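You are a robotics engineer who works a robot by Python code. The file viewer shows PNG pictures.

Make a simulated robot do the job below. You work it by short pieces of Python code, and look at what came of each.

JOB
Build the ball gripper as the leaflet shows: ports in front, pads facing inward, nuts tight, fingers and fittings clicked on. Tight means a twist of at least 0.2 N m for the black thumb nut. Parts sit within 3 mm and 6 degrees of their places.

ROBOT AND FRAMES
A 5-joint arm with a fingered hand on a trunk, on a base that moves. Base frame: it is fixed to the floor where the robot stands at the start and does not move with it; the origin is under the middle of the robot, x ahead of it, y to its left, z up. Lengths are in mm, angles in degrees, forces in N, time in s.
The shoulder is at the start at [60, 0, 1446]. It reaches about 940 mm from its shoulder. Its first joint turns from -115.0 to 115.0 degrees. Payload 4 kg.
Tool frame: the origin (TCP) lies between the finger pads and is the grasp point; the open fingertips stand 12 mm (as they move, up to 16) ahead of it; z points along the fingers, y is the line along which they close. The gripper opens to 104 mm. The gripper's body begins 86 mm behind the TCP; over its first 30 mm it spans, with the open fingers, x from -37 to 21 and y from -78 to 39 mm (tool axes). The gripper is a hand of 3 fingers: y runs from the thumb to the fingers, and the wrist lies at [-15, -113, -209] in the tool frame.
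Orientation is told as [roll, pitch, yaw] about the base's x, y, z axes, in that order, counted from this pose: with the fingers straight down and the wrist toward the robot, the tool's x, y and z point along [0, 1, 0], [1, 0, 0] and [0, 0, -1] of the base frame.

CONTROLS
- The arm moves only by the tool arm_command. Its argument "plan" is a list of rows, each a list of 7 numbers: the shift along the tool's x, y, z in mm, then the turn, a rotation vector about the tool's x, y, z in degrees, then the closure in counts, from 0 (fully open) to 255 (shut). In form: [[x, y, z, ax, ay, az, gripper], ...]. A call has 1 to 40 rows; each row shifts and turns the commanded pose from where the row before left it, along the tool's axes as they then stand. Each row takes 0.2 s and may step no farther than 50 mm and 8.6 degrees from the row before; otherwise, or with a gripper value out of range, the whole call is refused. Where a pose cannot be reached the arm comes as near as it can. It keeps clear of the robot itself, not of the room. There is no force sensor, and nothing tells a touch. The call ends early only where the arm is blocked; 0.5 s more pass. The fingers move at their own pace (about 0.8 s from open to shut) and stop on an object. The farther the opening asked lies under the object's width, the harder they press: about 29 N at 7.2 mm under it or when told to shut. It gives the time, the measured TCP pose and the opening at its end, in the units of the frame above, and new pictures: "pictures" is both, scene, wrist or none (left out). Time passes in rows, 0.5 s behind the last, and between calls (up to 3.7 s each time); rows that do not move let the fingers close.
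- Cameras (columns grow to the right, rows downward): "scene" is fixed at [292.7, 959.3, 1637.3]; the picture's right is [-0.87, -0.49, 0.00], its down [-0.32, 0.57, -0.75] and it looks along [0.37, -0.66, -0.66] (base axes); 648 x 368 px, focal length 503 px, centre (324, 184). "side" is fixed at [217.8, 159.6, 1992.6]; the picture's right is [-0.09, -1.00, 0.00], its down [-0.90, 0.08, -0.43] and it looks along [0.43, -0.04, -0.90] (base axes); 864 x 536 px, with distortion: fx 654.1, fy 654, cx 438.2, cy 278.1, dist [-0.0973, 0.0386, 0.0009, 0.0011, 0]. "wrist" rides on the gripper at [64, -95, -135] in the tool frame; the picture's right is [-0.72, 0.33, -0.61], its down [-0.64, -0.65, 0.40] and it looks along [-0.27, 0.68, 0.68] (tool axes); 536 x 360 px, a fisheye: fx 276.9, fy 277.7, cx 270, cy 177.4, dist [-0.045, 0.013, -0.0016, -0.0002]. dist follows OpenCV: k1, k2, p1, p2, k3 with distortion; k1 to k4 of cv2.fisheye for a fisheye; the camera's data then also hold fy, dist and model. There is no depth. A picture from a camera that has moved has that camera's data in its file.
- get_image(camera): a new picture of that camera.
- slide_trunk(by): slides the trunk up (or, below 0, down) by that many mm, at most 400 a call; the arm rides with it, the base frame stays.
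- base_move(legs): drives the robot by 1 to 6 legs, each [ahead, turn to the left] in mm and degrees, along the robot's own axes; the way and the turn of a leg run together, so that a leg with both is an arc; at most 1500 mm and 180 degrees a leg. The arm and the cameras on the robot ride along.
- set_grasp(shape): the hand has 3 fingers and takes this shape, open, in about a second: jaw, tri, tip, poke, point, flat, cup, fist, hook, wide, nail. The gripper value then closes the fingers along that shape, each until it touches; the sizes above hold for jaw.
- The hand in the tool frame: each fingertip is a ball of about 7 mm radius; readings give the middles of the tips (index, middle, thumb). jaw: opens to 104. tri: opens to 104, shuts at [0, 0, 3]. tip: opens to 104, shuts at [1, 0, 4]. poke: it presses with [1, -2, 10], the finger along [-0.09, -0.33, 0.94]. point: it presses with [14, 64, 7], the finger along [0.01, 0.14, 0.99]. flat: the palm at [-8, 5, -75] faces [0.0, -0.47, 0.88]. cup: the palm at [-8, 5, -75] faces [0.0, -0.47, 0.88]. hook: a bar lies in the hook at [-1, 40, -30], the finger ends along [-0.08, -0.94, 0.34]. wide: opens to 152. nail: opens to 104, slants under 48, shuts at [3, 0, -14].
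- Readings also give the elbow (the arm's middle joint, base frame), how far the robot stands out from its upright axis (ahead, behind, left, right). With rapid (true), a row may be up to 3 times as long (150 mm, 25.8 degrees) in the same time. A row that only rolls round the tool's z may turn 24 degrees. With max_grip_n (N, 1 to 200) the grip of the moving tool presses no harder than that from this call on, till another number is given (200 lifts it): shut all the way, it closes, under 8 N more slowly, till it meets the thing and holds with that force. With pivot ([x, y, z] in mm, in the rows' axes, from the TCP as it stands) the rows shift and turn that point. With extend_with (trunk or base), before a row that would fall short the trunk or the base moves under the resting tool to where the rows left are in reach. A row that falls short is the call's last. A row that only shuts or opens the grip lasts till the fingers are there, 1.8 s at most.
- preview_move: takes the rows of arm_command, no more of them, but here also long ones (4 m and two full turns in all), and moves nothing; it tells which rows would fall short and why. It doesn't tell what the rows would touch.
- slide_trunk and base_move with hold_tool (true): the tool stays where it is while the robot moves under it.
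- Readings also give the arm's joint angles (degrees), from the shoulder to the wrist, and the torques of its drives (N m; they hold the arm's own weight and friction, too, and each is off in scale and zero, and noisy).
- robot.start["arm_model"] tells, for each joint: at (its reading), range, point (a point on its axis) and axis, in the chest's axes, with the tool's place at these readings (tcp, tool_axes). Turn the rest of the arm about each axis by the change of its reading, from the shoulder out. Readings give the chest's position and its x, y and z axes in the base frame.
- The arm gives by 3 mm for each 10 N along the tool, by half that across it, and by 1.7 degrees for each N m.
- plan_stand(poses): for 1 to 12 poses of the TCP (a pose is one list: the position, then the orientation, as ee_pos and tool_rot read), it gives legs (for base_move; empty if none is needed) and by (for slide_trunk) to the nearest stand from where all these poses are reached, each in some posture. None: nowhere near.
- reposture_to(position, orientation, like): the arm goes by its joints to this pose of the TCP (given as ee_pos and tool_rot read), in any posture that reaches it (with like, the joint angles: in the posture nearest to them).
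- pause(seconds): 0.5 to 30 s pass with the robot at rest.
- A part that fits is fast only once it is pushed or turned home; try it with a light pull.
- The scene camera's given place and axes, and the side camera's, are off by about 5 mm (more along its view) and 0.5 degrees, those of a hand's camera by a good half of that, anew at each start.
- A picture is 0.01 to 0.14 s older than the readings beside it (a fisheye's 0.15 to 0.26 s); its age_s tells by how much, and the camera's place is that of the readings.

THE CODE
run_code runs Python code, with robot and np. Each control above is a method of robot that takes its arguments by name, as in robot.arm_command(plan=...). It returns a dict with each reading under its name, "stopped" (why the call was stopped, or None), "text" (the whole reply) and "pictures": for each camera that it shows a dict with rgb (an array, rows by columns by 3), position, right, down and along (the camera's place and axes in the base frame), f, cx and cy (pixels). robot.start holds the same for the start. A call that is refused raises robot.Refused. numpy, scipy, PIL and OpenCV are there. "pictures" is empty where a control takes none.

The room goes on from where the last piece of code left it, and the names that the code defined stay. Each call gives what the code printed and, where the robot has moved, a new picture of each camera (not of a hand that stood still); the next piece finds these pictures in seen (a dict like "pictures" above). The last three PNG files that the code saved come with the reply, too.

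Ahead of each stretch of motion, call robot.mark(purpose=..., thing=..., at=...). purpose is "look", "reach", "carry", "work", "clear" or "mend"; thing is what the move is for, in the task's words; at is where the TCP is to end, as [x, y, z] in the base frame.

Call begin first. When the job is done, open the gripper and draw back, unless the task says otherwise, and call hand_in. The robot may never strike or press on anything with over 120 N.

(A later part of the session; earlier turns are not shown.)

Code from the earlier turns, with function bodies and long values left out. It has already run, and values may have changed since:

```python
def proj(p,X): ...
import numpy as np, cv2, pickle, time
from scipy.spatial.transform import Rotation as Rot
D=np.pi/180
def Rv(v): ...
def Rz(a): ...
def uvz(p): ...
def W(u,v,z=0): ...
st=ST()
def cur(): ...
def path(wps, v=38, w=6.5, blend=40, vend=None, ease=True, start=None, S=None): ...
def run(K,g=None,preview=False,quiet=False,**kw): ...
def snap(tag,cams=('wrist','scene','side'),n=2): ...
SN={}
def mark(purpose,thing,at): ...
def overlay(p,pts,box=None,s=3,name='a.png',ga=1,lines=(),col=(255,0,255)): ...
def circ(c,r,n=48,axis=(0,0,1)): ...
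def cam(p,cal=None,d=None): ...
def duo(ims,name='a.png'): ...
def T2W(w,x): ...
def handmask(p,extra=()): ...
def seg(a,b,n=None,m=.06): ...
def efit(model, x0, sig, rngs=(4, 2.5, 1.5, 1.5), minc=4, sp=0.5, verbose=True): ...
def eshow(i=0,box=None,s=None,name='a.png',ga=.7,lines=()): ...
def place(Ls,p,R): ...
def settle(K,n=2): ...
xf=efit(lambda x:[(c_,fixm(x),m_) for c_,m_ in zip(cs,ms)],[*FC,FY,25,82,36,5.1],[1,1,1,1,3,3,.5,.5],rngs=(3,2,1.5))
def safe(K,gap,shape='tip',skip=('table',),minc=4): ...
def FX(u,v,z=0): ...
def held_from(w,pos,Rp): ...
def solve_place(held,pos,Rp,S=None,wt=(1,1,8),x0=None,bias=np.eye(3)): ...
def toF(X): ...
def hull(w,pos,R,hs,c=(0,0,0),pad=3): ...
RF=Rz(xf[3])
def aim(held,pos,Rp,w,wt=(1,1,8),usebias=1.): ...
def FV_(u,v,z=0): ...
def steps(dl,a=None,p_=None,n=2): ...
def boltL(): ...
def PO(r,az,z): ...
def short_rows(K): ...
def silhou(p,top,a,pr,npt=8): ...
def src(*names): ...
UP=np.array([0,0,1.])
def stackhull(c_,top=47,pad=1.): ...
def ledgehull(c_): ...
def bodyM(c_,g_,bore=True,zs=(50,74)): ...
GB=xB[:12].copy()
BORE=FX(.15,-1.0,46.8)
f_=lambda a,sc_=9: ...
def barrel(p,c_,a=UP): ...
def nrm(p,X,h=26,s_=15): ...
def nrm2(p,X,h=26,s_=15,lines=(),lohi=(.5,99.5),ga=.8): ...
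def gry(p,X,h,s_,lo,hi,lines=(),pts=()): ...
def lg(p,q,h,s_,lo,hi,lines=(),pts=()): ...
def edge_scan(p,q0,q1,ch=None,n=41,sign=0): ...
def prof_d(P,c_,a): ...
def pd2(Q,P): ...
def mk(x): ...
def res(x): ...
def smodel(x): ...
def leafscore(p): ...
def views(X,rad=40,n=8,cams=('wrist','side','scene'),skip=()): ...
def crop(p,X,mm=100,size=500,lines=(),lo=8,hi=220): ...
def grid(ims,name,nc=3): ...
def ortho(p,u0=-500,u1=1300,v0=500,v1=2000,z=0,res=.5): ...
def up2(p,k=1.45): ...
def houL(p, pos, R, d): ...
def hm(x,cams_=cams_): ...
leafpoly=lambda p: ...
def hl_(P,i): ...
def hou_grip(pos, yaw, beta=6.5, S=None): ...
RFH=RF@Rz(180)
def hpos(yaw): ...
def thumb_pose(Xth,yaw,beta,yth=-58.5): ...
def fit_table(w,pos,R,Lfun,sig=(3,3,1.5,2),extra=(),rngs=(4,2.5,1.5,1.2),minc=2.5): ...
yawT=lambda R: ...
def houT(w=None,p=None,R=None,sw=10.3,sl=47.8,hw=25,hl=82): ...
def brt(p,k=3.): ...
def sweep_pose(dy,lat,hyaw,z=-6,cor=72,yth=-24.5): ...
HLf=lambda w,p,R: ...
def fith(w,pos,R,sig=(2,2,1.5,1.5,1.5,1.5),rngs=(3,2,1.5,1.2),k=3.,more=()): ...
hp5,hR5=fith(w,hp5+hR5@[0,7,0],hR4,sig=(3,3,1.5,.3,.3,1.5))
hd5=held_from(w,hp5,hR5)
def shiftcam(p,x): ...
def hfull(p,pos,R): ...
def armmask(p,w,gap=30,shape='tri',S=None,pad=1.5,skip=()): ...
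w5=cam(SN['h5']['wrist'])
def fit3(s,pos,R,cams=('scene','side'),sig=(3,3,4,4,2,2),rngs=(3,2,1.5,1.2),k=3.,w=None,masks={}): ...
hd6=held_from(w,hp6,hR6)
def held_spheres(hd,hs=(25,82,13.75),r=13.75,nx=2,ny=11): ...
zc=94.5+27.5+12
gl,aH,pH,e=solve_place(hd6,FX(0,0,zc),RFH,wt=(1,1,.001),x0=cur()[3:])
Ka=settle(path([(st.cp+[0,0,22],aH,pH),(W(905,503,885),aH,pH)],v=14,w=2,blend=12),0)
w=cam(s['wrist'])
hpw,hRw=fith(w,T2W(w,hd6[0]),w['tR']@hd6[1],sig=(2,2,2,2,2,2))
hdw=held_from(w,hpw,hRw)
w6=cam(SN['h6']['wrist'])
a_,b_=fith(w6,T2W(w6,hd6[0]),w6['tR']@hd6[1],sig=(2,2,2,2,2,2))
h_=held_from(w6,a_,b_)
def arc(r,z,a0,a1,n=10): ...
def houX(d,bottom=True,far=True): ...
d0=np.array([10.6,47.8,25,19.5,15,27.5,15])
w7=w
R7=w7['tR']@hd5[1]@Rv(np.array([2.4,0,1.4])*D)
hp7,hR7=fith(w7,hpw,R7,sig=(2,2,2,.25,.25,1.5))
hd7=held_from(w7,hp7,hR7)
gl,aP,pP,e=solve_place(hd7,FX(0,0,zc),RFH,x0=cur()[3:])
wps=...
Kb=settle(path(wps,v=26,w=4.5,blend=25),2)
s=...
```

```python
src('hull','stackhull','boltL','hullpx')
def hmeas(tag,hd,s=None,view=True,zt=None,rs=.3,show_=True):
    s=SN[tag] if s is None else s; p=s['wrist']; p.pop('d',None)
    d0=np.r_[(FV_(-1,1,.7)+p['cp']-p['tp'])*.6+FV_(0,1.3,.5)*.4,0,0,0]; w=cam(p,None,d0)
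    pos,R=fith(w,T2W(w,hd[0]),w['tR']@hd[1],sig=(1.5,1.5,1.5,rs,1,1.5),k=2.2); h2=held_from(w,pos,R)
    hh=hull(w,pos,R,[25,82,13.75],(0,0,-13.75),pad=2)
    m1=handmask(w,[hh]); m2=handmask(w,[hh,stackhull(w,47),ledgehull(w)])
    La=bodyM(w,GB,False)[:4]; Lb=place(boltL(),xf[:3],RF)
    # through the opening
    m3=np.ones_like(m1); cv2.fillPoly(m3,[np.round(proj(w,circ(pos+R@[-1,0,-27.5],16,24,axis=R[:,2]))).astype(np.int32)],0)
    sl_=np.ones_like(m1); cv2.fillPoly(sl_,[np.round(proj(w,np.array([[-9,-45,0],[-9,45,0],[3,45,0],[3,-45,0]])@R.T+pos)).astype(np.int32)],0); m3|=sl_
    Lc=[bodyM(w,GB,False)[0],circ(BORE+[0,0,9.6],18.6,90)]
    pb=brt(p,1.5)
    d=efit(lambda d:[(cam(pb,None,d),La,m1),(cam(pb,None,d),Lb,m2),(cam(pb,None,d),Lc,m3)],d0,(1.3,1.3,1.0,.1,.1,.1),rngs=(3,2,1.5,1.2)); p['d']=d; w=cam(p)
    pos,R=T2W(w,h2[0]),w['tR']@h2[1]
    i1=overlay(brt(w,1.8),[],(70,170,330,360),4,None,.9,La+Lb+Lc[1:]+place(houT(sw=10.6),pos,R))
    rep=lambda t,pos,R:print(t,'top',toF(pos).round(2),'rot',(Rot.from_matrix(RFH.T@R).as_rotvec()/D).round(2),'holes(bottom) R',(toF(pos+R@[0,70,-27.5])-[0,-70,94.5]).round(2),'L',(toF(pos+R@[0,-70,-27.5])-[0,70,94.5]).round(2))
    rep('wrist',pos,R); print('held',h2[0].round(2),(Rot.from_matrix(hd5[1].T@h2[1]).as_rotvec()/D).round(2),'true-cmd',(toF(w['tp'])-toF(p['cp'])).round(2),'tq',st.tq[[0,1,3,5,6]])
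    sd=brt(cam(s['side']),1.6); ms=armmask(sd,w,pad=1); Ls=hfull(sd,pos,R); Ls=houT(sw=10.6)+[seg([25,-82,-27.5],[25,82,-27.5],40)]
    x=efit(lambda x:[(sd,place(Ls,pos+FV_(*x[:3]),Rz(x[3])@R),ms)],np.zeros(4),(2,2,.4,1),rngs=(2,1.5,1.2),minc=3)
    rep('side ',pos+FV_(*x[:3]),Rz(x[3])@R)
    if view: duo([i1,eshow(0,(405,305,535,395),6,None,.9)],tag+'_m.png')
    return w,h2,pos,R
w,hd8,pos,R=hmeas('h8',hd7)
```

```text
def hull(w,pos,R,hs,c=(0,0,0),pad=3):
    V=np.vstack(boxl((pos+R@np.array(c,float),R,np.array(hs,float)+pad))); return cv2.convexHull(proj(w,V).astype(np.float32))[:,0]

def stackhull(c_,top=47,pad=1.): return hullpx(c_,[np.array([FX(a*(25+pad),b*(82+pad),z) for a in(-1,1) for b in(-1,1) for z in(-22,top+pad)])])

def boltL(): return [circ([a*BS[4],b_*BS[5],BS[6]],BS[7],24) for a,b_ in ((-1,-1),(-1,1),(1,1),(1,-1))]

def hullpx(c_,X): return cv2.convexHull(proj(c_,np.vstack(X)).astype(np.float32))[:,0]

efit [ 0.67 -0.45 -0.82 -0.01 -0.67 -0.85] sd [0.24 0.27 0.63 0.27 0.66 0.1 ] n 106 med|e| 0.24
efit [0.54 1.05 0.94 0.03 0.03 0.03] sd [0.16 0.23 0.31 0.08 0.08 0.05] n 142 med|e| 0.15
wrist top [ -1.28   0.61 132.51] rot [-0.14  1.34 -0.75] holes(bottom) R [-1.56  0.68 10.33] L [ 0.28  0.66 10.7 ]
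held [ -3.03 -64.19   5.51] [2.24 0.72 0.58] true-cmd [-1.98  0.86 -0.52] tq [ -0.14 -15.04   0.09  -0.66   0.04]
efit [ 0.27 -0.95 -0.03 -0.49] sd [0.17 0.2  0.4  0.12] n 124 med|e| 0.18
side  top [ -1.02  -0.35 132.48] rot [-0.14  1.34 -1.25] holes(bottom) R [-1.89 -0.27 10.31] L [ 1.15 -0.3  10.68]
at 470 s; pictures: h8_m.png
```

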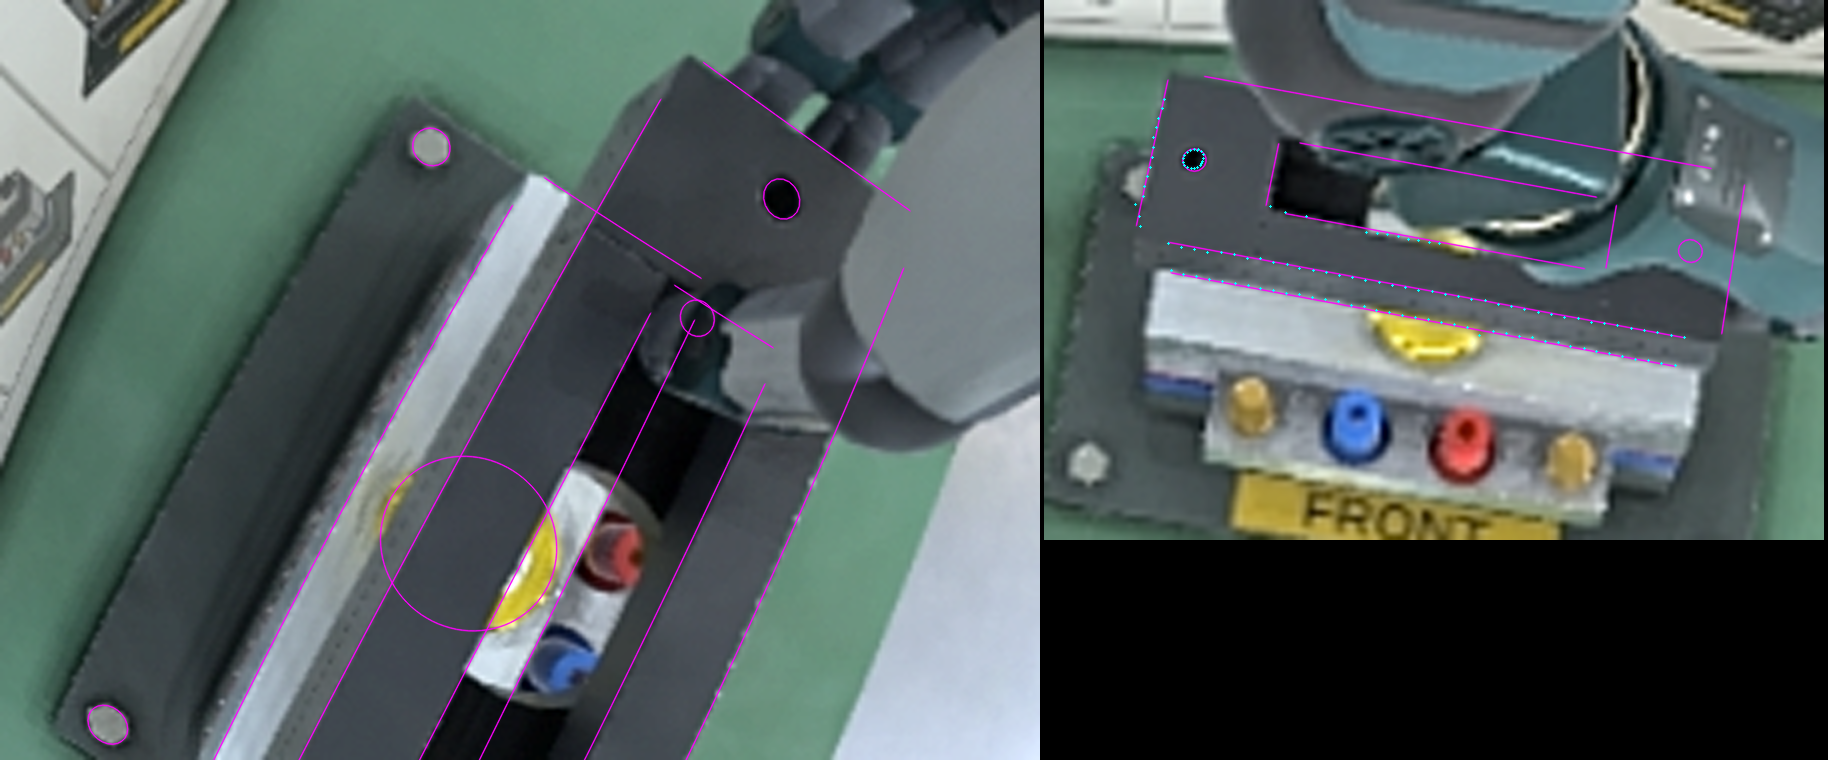

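```python
print(GB.round(2))
Rb=Rz(-.25)@R@Rv(np.array([-.55,0,0])*D); posb=pos+FV_(.25,-.45,.5); hd8b=held_from(w,posb,Rb)
print(toF(posb+Rb@[0,70,-27.5]),toF(posb+Rb@[0,-70,-27.5]))
su=(GB[8]+GB[10])/2; sv=(GB[9]+GB[11])/2
g1,a1,p1_=aim(hd8b,FX(su,sv,94.5+27.5+3),RFH@Rv(np.array([-.4,0,0])*D),w)
g1=g1+FV_(-.5,-.2,-.6)
K=settle(path([(g1,a1,p1_)],v=4,w=.5),2)
run(K); s=snap('h9',('wrist','side'),n=6)
w,hd9,pos,R=hmeas('h9',hd8)
```

```text
[-24.83  25.22 -82.87  81.02  46.8    0.15  -1.    16.54  -1.29  65.09  -0.18 -70.04]
[ -1.6  -69.5  104.66] [  0.82  70.47 106.38]
aim: move [ 1.37 -2.65 -7.8 ] al,ph 28.383282443896817 11.602691792498703 rest rot [-0.11  0.82  0.01]
t 471.1 stop=None p [571.3   6.9 954.3] uvz [550.32 153.57 954.3 ] err(uvz) [-2.92 -0.08  0.25] erot [ 0.04  0.05 -0.41] gap 25.2
   al,ph,psi,off [ 28.34  11.55 -97.56  -0.03] S [ 482.68  508.26 1442.  ] head -13.6 q [ 83.9  68.9 125.9 -43.2  11.5] tq [ -0.34 -15.25  -0.08  -0.57   0.05] tips [[9.5, 21.9, 4.0], [-8.0, 23.1, 4.0], [-0.8, -21.3, 2.9]]
efit [ 0.1   0.04  0.29  0.03 -0.39 -0.02] sd [0.25 0.28 0.64 0.27 0.66 0.1 ] n 106 med|e| 0.24
efit [ 0.52  0.68  0.44 -0.07  0.02 -0.02] sd [0.16 0.22 0.31 0.08 0.08 0.05] n 136 med|e| 0.17
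wrist top [ -1.7   -2.32 125.52] rot [-0.19  1.35 -0.07] holes(bottom) R [-1.14 -2.23  3.29] L [-0.97 -2.23  3.76]
held [ -2.92 -64.3    5.24] [2.11 1.1  0.56] true-cmd [-2.58  0.71  0.69] tq [ -0.34 -15.25  -0.08  -0.57   0.05]
efit [ 0.39 -0.59 -0.02 -0.32] sd [0.16 0.19 0.4  0.12] n 133 med|e| 0.15
side  top [ -1.31  -2.92 125.5 ] rot [-0.19  1.35 -0.39] holes(bottom) R [-1.14 -2.82  3.27] L [-0.19 -2.83  3.74]
at 471 s; pictures: scene, wrist, side, h9_m.png
```

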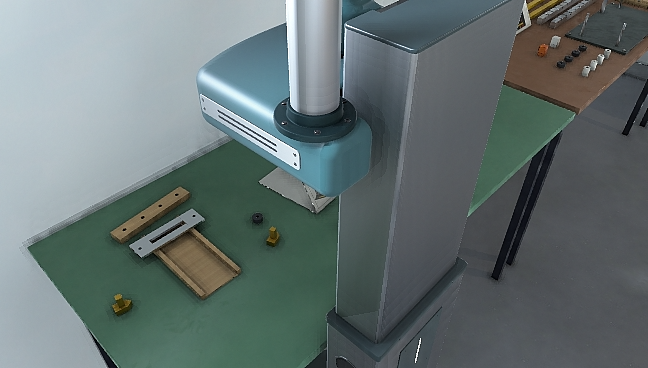

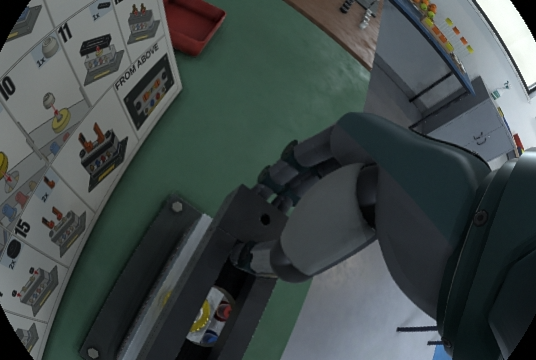

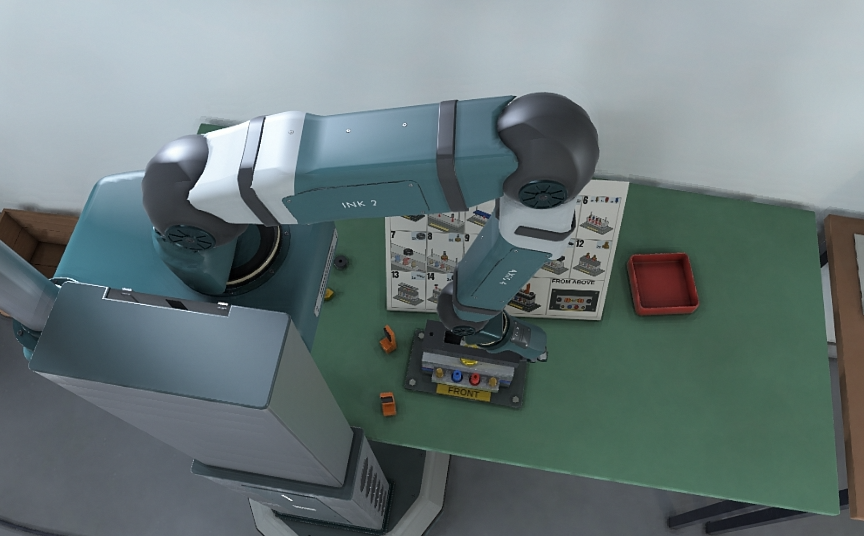

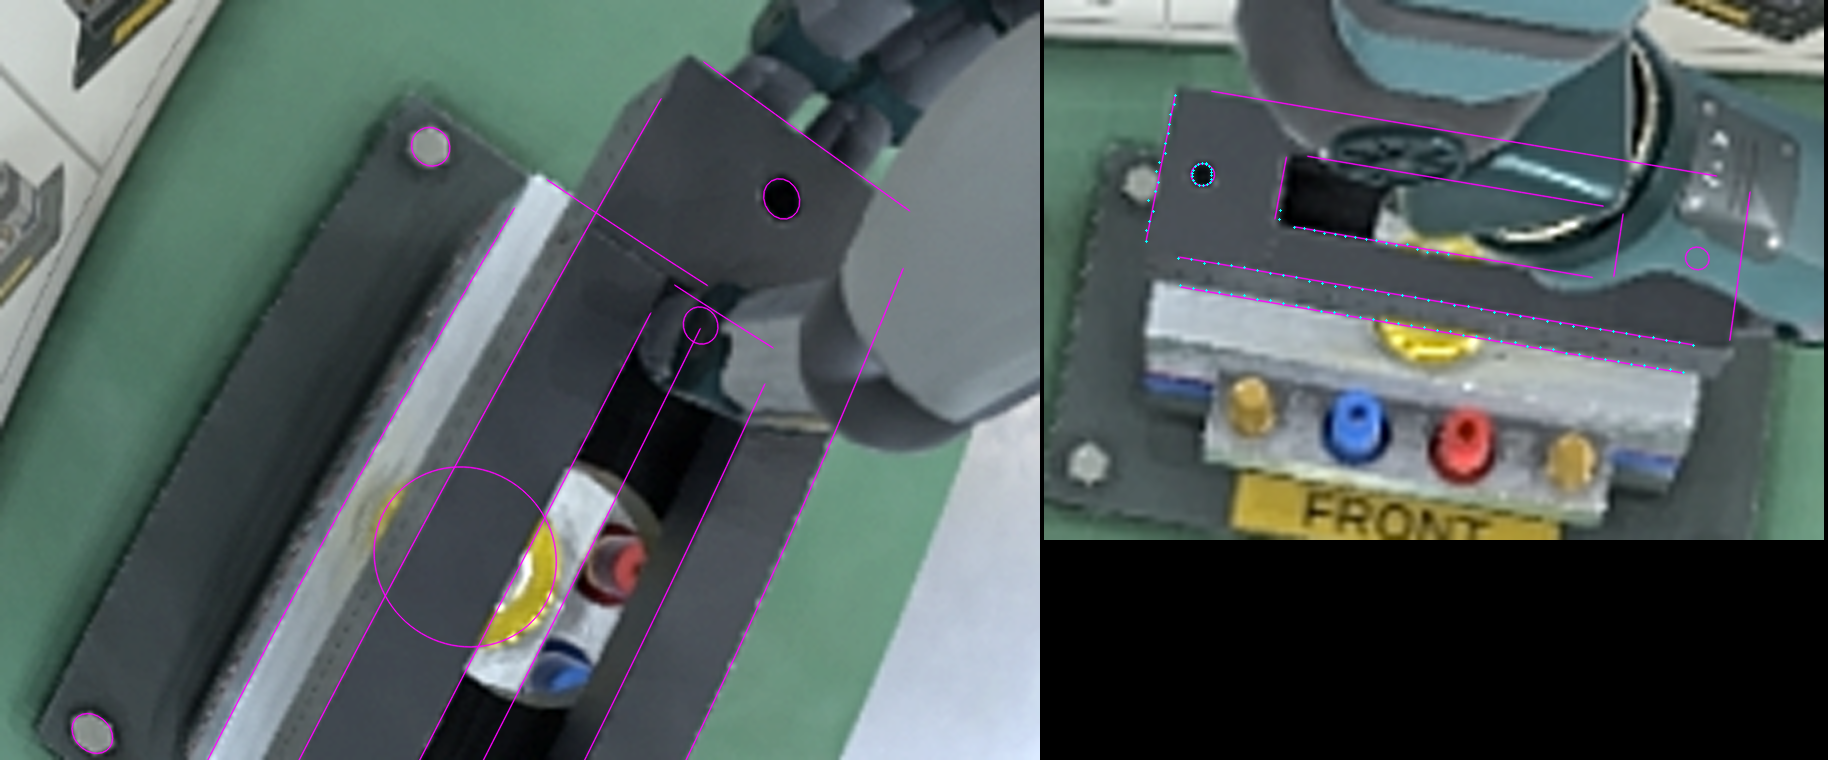

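```python
wc=cam(SN['c7']['wrist']); sd1=cam(SN['h1']['side']); wc3=cam(SN['c3x']['wrist'])
def studLines(p,v): return [circ(FX(0,v,94.5),2.2,20),circ(FX(0,v,92.5),3,20),circ(FX(0,v,46.8),3.3,20)]+silhou(p,FX(0,v,0),UP,[(48,3),(92,3)],10)
duo([lg(p,proj(p,FX(0,v,72))[0],h,s_,40,255,studLines(p,v)) for p,v,h,s_ in ((wc,70,24,9),(wc3,70,24,9),(sd1,70,12,16),(sd1,-70,12,16))],'h9_s.png')
```

```text
at 471 s; pictures: h9_s.png
```

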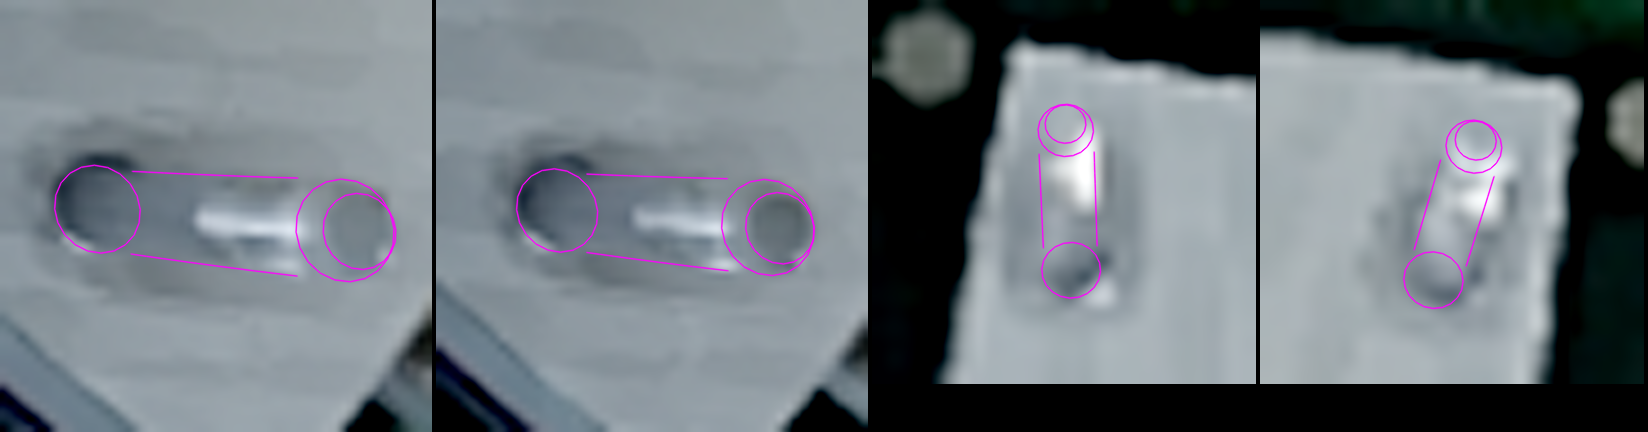

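```python
GB[8:12]=[0,70,0,-70]
run(steps([(0.2,1.8,-.8),(0.3,2.6,-2.2)],n=2)); s=snap('h10',('wrist','side'),n=6)
w,hd10,pos,R=hmeas('h10',hd9,view=False)
```

```text
t 472.0 stop=None p [573.1   7.9 952.1] uvz [551.8 155.  952.1] err(uvz) [-1.73 -1.25  0.25] erot [-0.07 -0.04 -0.53] gap 25.2
   al,ph,psi,off [ 28.46  11.83 -97.3   -0.09] S [ 482.75  508.38 1442.  ] head -13.6 q [ 83.7  69.3 125.7 -43.6  11.7] tq [ -0.44 -15.81   0.43  -0.59   0.09] tips [[9.5, 21.9, 4.0], [-8.0, 23.1, 4.0], [-0.8, -21.3, 2.9]]
efit [ 0.08  0.03  0.18  0.02 -0.21 -0.05] sd [0.25 0.28 0.64 0.27 0.66 0.1 ] n 106 med|e| 0.23
efit [-0.09  0.26 -0.05  0.04 -0.01  0.04] sd [0.15 0.21 0.3  0.08 0.08 0.05] n 137 med|e| 0.16
wrist top [ -0.7   -1.41 123.02] rot [-0.27  1.64 -0.07] holes(bottom) R [ 0.   -1.28  0.7 ] L [ 0.17 -1.28  1.37]
held [ -2.83 -64.38   5.08] [2.04 1.29 0.52] true-cmd [-1.89 -1.03  0.2 ] tq [ -0.44 -15.81   0.43  -0.59   0.09]
efit [ 0.53 -0.44 -0.   -0.25] sd [0.16 0.18 0.4  0.12] n 131 med|e| 0.13
side  top [ -0.17  -1.85 123.02] rot [-0.27  1.64 -0.32] holes(bottom) R [ 0.23 -1.72  0.7 ] L [ 1.   -1.73  1.37]
at 472 s; pictures: scene, wrist, side
```

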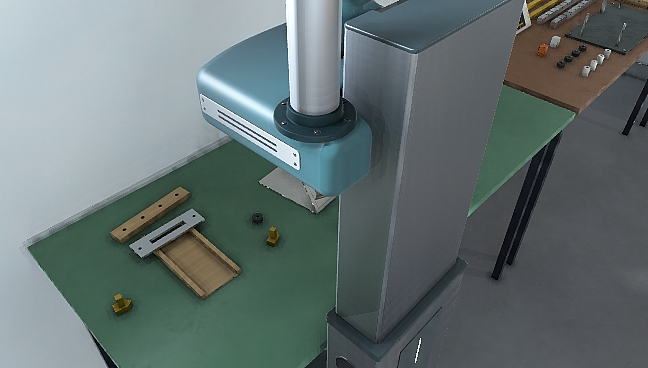

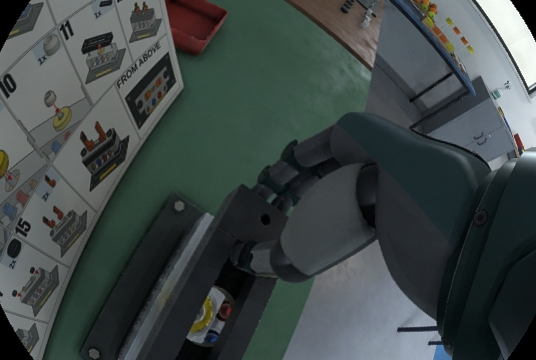

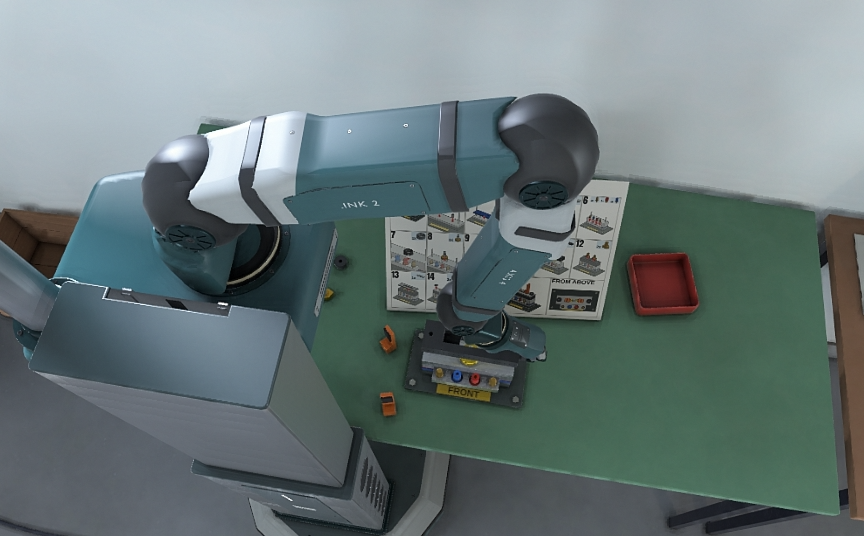

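```python
run(steps([(-.3,1.1,-.2),(-.4,1.0,-1.2),(-.6,.5,-3),(-.6,.3,-5.5)],n=1)); s=snap('h11',('wrist','side'),n=6)
w,hd11,pos,R=hmeas('h11',hd8,rs=.8)
```

```text
t 473.2 stop=None p [573.    7.8 946.3] uvz [551.73 154.87 946.3 ] err(uvz) [-1.2  -1.67 -0.05] erot [-0.07 -0.05 -0.44] gap 25.2
   al,ph,psi,off [ 28.46  11.84 -97.3   -0.09] S [ 482.67  508.27 1442.  ] head -13.6 q [ 83.8  70.4 125.1 -43.9  11.7] tq [ -0.3  -15.99   0.51  -0.62   0.05] tips [[9.5, 21.9, 4.0], [-8.0, 23.1, 4.0], [-0.8, -21.3, 2.9]]
efit [ 0.24  0.09  0.32 -0.02 -0.37 -0.13] sd [0.25 0.36 0.64 0.51 0.66 0.15] n 106 med|e| 0.23
efit [ 0.12  1.43  0.92  0.12 -0.04  0.06] sd [0.14 0.18 0.29 0.08 0.07 0.05] n 140 med|e| 0.15
wrist top [ -0.82  -0.32 118.12] rot [-0.24  1.45 -0.12] holes(bottom) R [-0.26 -0.2  -4.17] L [ 0.02 -0.21 -3.58]
held [ -2.79 -64.39   5.25] [2.16 1.09 0.46] true-cmd [-1.45 -0.26  0.87] tq [ -0.3  -15.99   0.51  -0.62   0.05]
efit [ 0.22 -0.22 -0.   -0.4 ] sd [0.17 0.19 0.4  0.12] n 122 med|e| 0.16
side  top [ -0.6   -0.54 118.12] rot [-0.24  1.45 -0.52] holes(bottom) R [-0.53 -0.43 -4.17] L [ 0.73 -0.43 -3.58]
at 473 s; pictures: scene, wrist, side, h11_m.png
```

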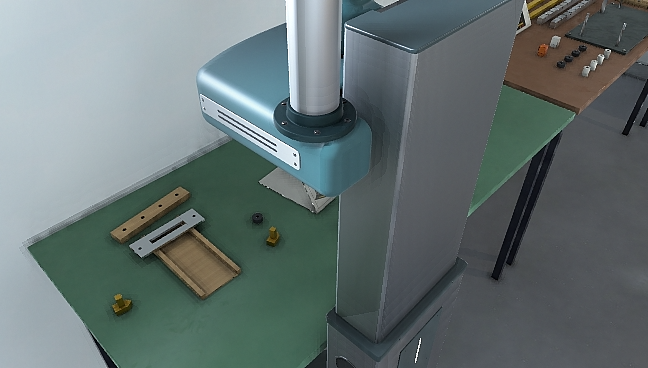

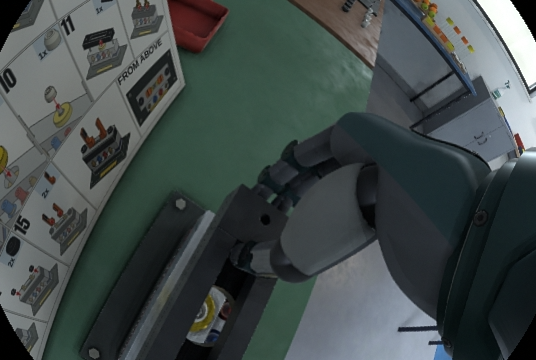

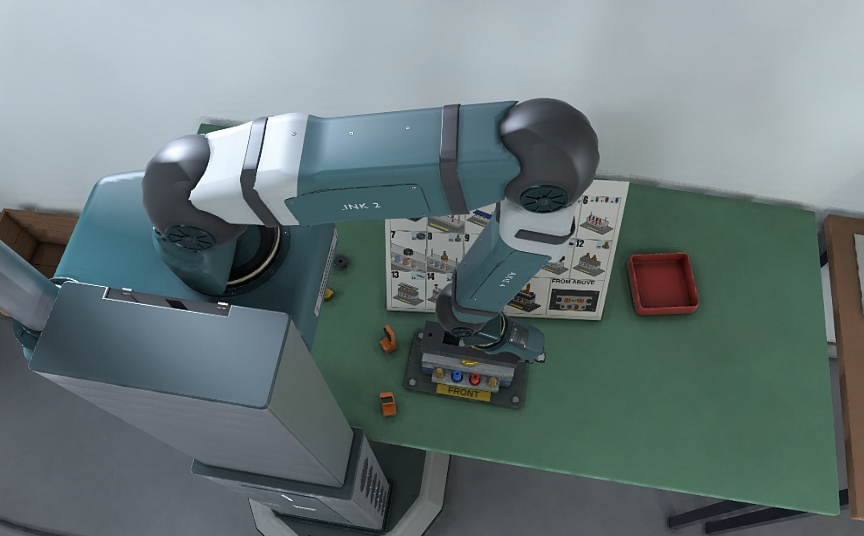

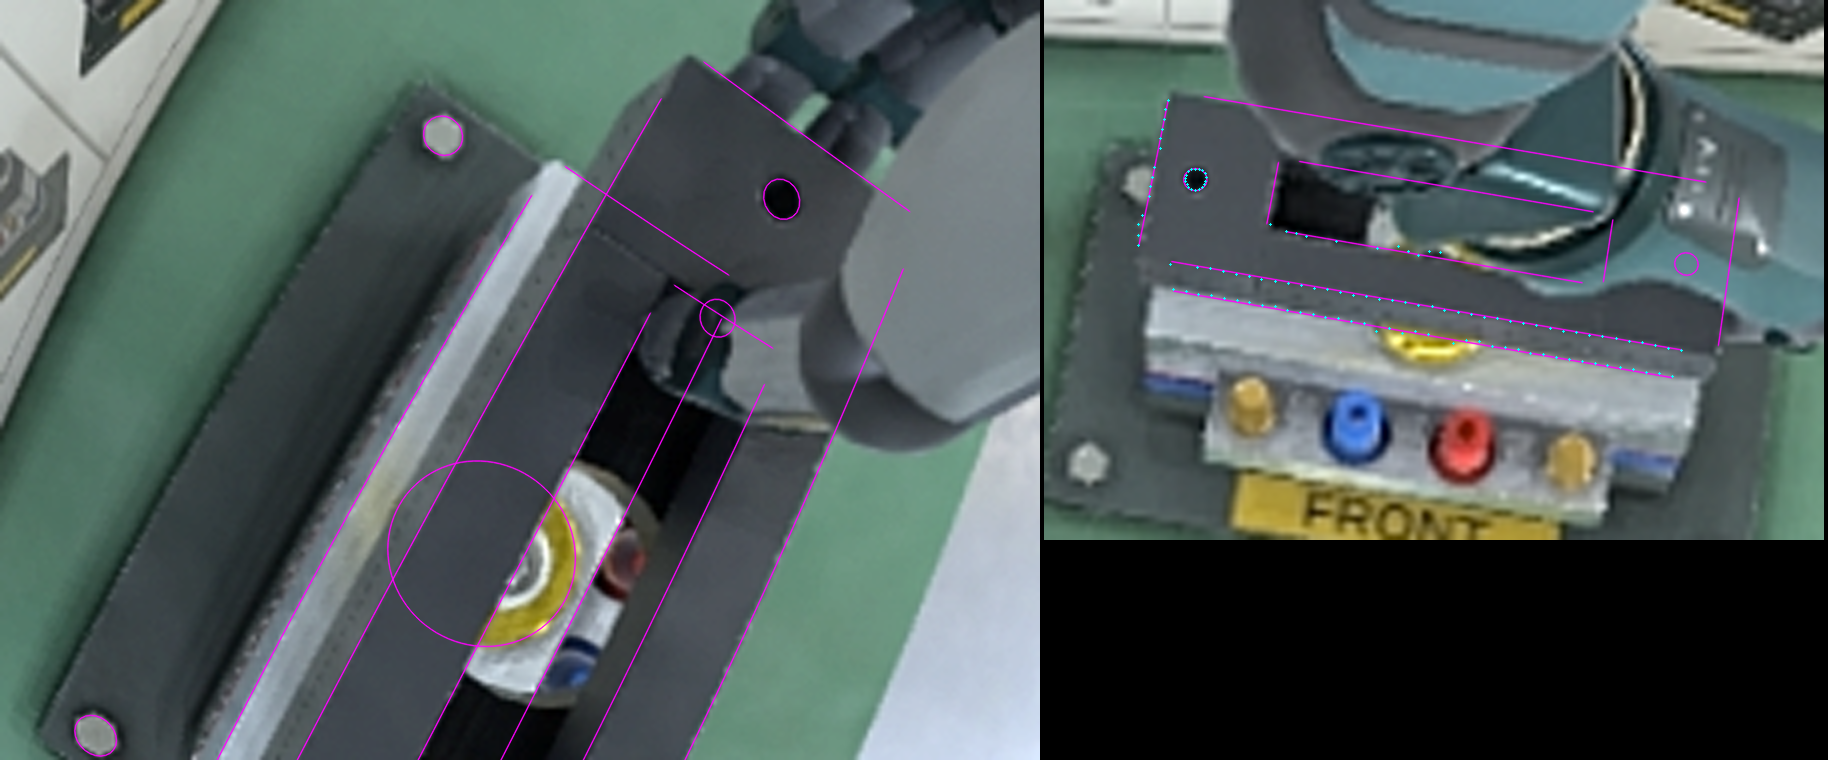

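```python
mark('carry','black housing down the studs',st.cp+[0,0,-44])
run(steps([(0,0,-3),(.1,0,-8),(.2,-.2,-14),(.2,-.3,-20),(.2,-.4,-24)],n=1)); s=snap('h12',('wrist','side'),n=5)
w,hd12,pos,R=hmeas('h12',hd11,rs=1)
```

```text
t 474.5 stop=None p [573.3   7.6 925. ] uvz [552.07 154.76 925.  ] err(uvz) [-1.06 -1.39  2.65] erot [-0.07 -0.04 -0.46] gap 25.3
   al,ph,psi,off [ 28.46  11.88 -97.25  -0.11] S [ 482.77  508.29 1442.  ] head -13.6 q [ 83.7  74.4 121.7 -44.5  11.7] tq [ -0.06 -15.71   0.07  -0.76   0.1 ] tips [[9.5, 21.9, 4.0], [-8.0, 23.1, 4.0], [-0.8, -21.3, 2.9]]
efit [ 0.15 -0.08  0.68  0.25 -0.44  0.04] sd [0.27 0.4  0.66 0.56 0.67 0.16] n 104 med|e| 0.25
efit [0.   1.26 0.97 0.06 0.03 0.05] sd [0.14 0.16 0.33 0.08 0.08 0.06] n 92 med|e| 0.28
wrist top [-0.38 -0.66 97.46] rot [-0.52  1.75 -0.08] holes(bottom) R [  0.37  -0.41 -25.16] L [  0.56  -0.42 -23.89]
held [ -2.56 -64.46   4.59] [1.8  1.44 0.5 ] true-cmd [-1.38 -0.17  3.62] tq [ -0.06 -15.71   0.07  -0.76   0.1 ]
efit [-0.58 -0.84 -0.01 -0.19] sd [0.17 0.24 0.4  0.14] n 120 med|e| 0.18
side  top [-0.95 -1.5  97.45] rot [-0.51  1.75 -0.27] holes(bottom) R [ -0.43  -1.26 -25.17] L [  0.21  -1.26 -23.9 ]
at 475 s; pictures: scene, wrist, side, h12_m.png
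```

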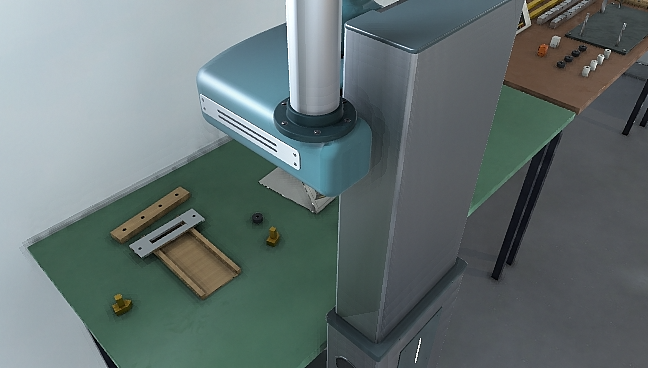

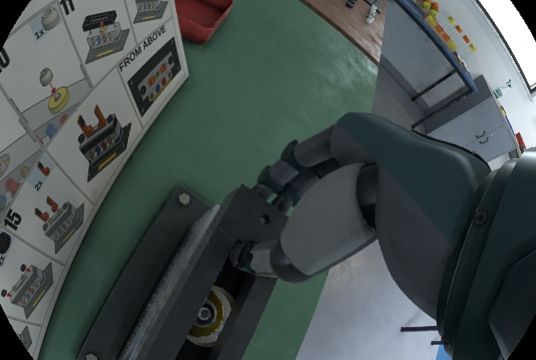

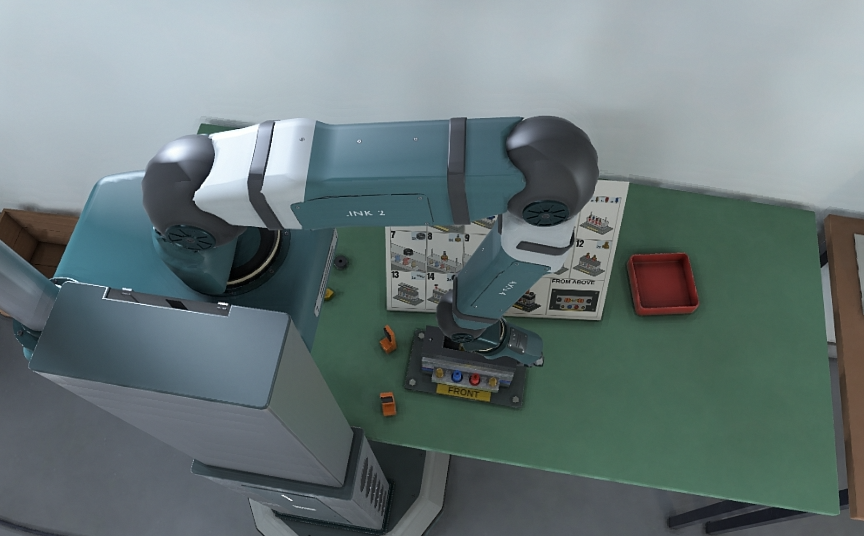

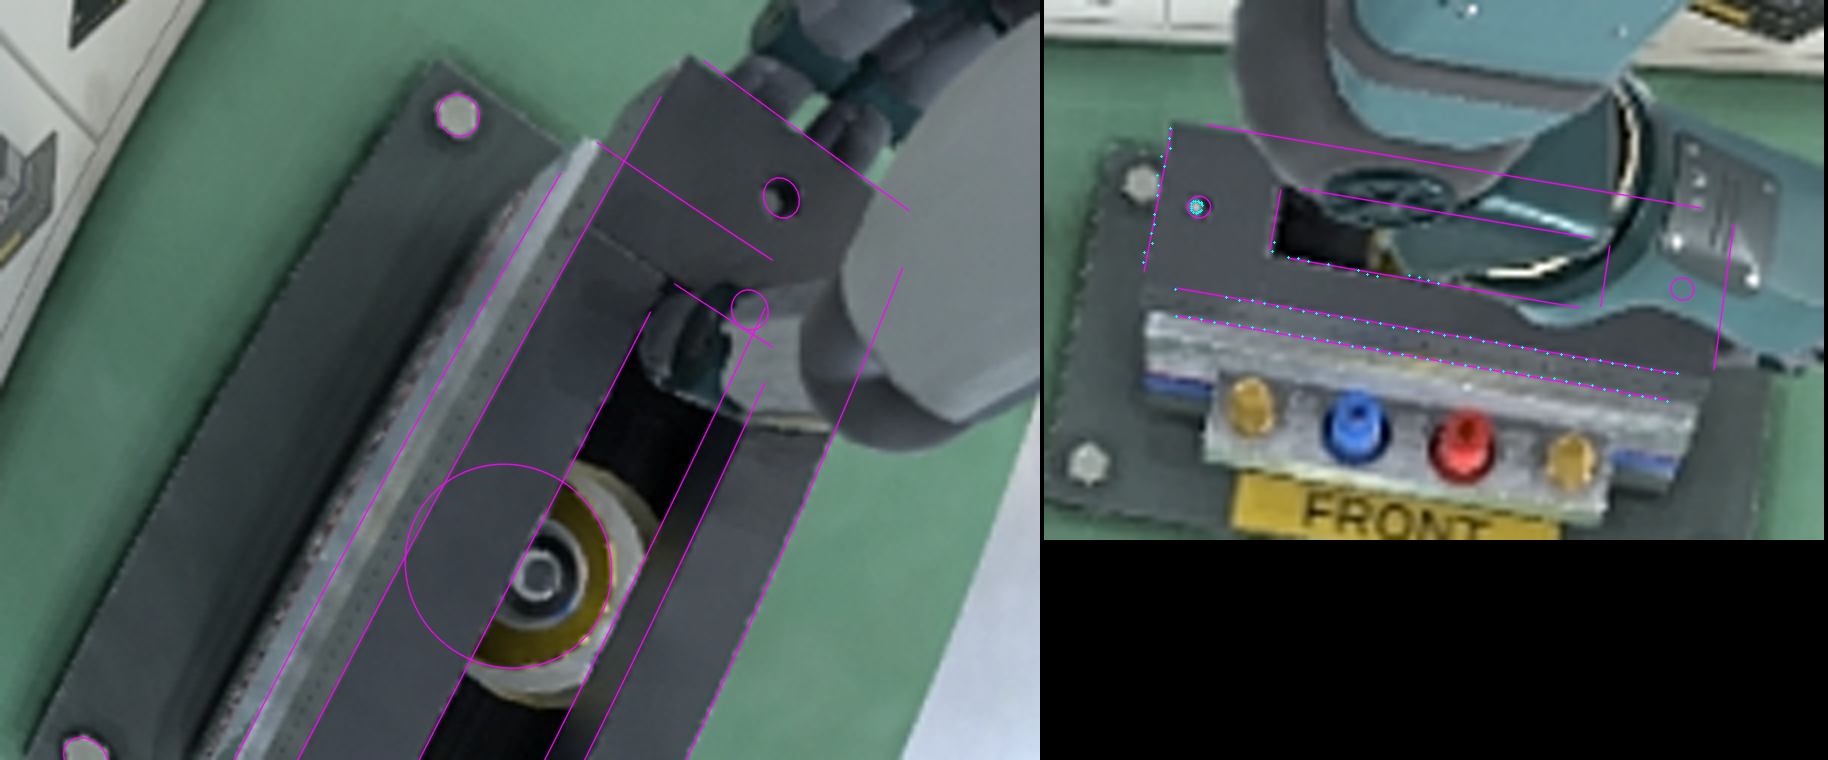

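```python
run(steps([(0,0,-4),(0,0,-10),(0,0,-15.5),(0,0,-19.5),(0,0,-22)],n=2)); s=snap('h13',('wrist','side'),n=5)
w,hd13,pos,R=hmeas('h13',hd12,rs=1)
```

```text
t 476.2 stop=None p [572.9   8.5 910.1] uvz [551.45 155.53 910.1 ] err(uvz) [-1.68 -0.62  9.75] erot [ 0.64  0.13 -0.23] gap 25.4
   al,ph,psi,off [ 27.73  11.64 -97.25  -0.07] S [ 482.16  508.66 1440.69] head -13.6 q [ 83.7  76.6 119.1 -43.3  11.6] tq [ 1.47 -8.54 -0.51  0.38 -0.26] tips [[9.5, 21.9, 4.0], [-8.3, 21.9, 4.7], [-0.2, -21.3, 3.1]]
efit [1.4  1.68 3.61 1.07 1.05 0.24] sd [0.25 0.4  0.63 0.59 0.69 0.16] n 103 med|e| 0.28
efit [ 0.61 -1.46 -4.41 -0.03 -0.   -0.01] sd [0.25 0.42 0.94 0.1  0.1  0.1 ] n 25 med|e| 0.13
wrist top [ 1.05 -0.45 81.49] rot [-1.92  0.33  0.29] holes(bottom) R [  1.56   0.51 -42.83] L [  0.85   0.43 -38.15]
held [ -1.4  -67.05   1.47] [1.03 0.14 0.68] true-cmd [-0.71 -1.88  5.34] tq [ 1.47 -8.54 -0.51  0.38 -0.26]
efit [ 0.88  0.16  0.03 -0.59] sd [0.18 0.24 0.4  0.15] n 101 med|e| 0.27
side  top [ 1.93 -0.29 81.52] rot [-1.92  0.34 -0.3 ] holes(bottom) R [  1.73   0.67 -42.81] L [  2.45   0.59 -38.12]
at 476 s; pictures: scene, wrist, side, h13_m.png
```

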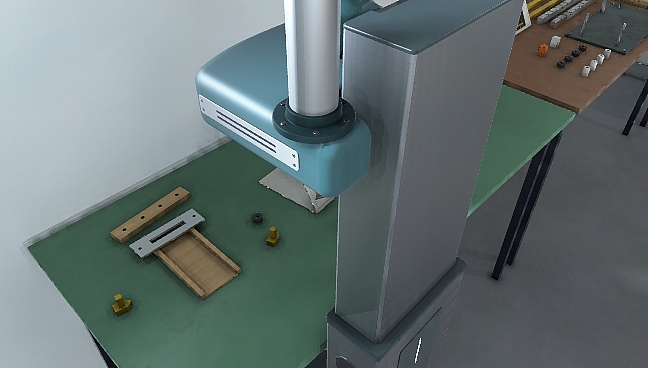

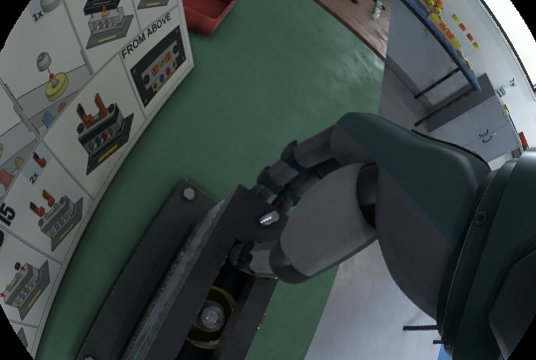

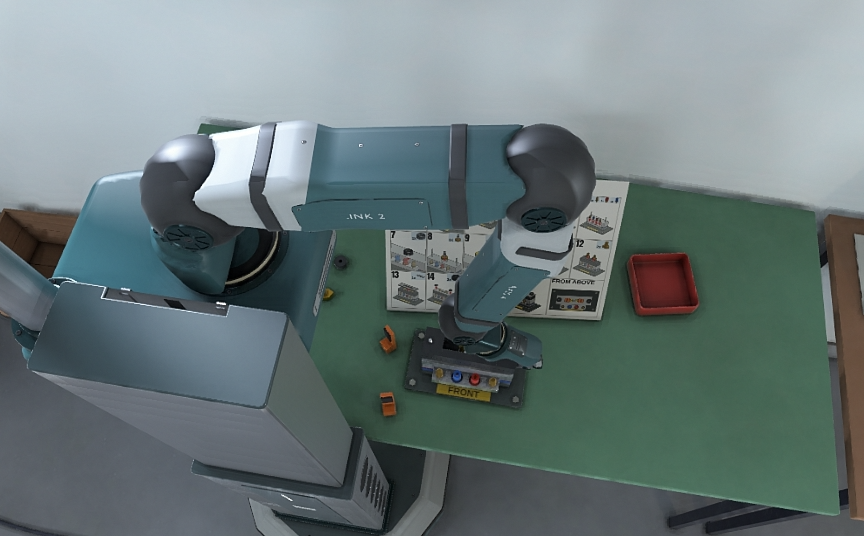

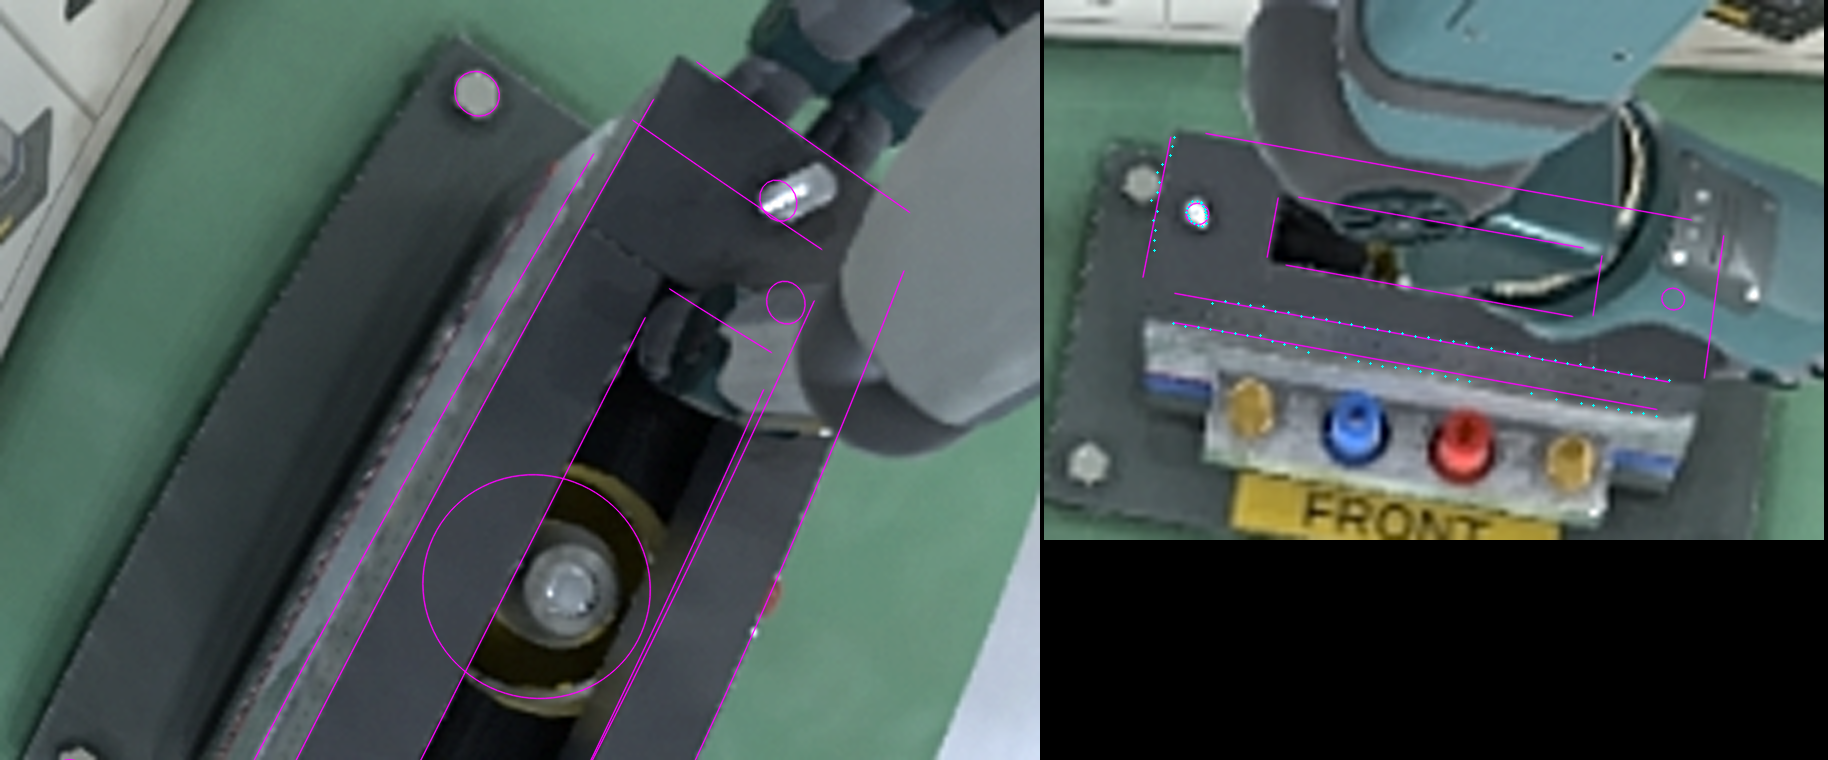

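```python
s=snap('h13b',('wrist','side'),n=16); p=s['wrist']
w=cam(p,None,np.r_[FV_(0,1.2,.6),0,0,0]); q=proj(w,BORE+[0,0,15])[0]
pos,R=fith(w,T2W(w,hd13[0]),w['tR']@hd13[1],sig=(1.5,1.5,1.5,1,1,1),k=2.2)
print(toF(pos),(Rot.from_matrix(RFH.T@R).as_rotvec()/D).round(2))
L=[circ(BORE+[0,0,9.6],18.6,60),circ(BORE+[0,0,28.1],4.1,20),circ(BORE+[0,0,28.1],6.8,20),circ(FX(0,-70,94.5),2.1,16)]+place(boltL(),xf[:3],RF)
duo([lg(w,q,42,9,6,120),lg(w,q,42,9,6,120,L+[circ(pos+R@[0,0,-27.5],19.5,60,axis=R[:,2])])],'h13_c.png')
overlay(brt(w,1.8),[],(70,170,330,360),5,'h13_d.png',.9,L+bodyM(w,GB,False)[:4]+place(houT(sw=10.6),pos,R));
```

```text
efit [ 0.17  0.1   0.55  0.23 -0.25 -0.07] sd [0.25 0.4  0.62 0.58 0.69 0.16] n 103 med|e| 0.29
[ 0.2   2.14 87.09] [-2.23  0.51  0.23]
at 476 s; pictures: h13_c.png, h13_d.png
```

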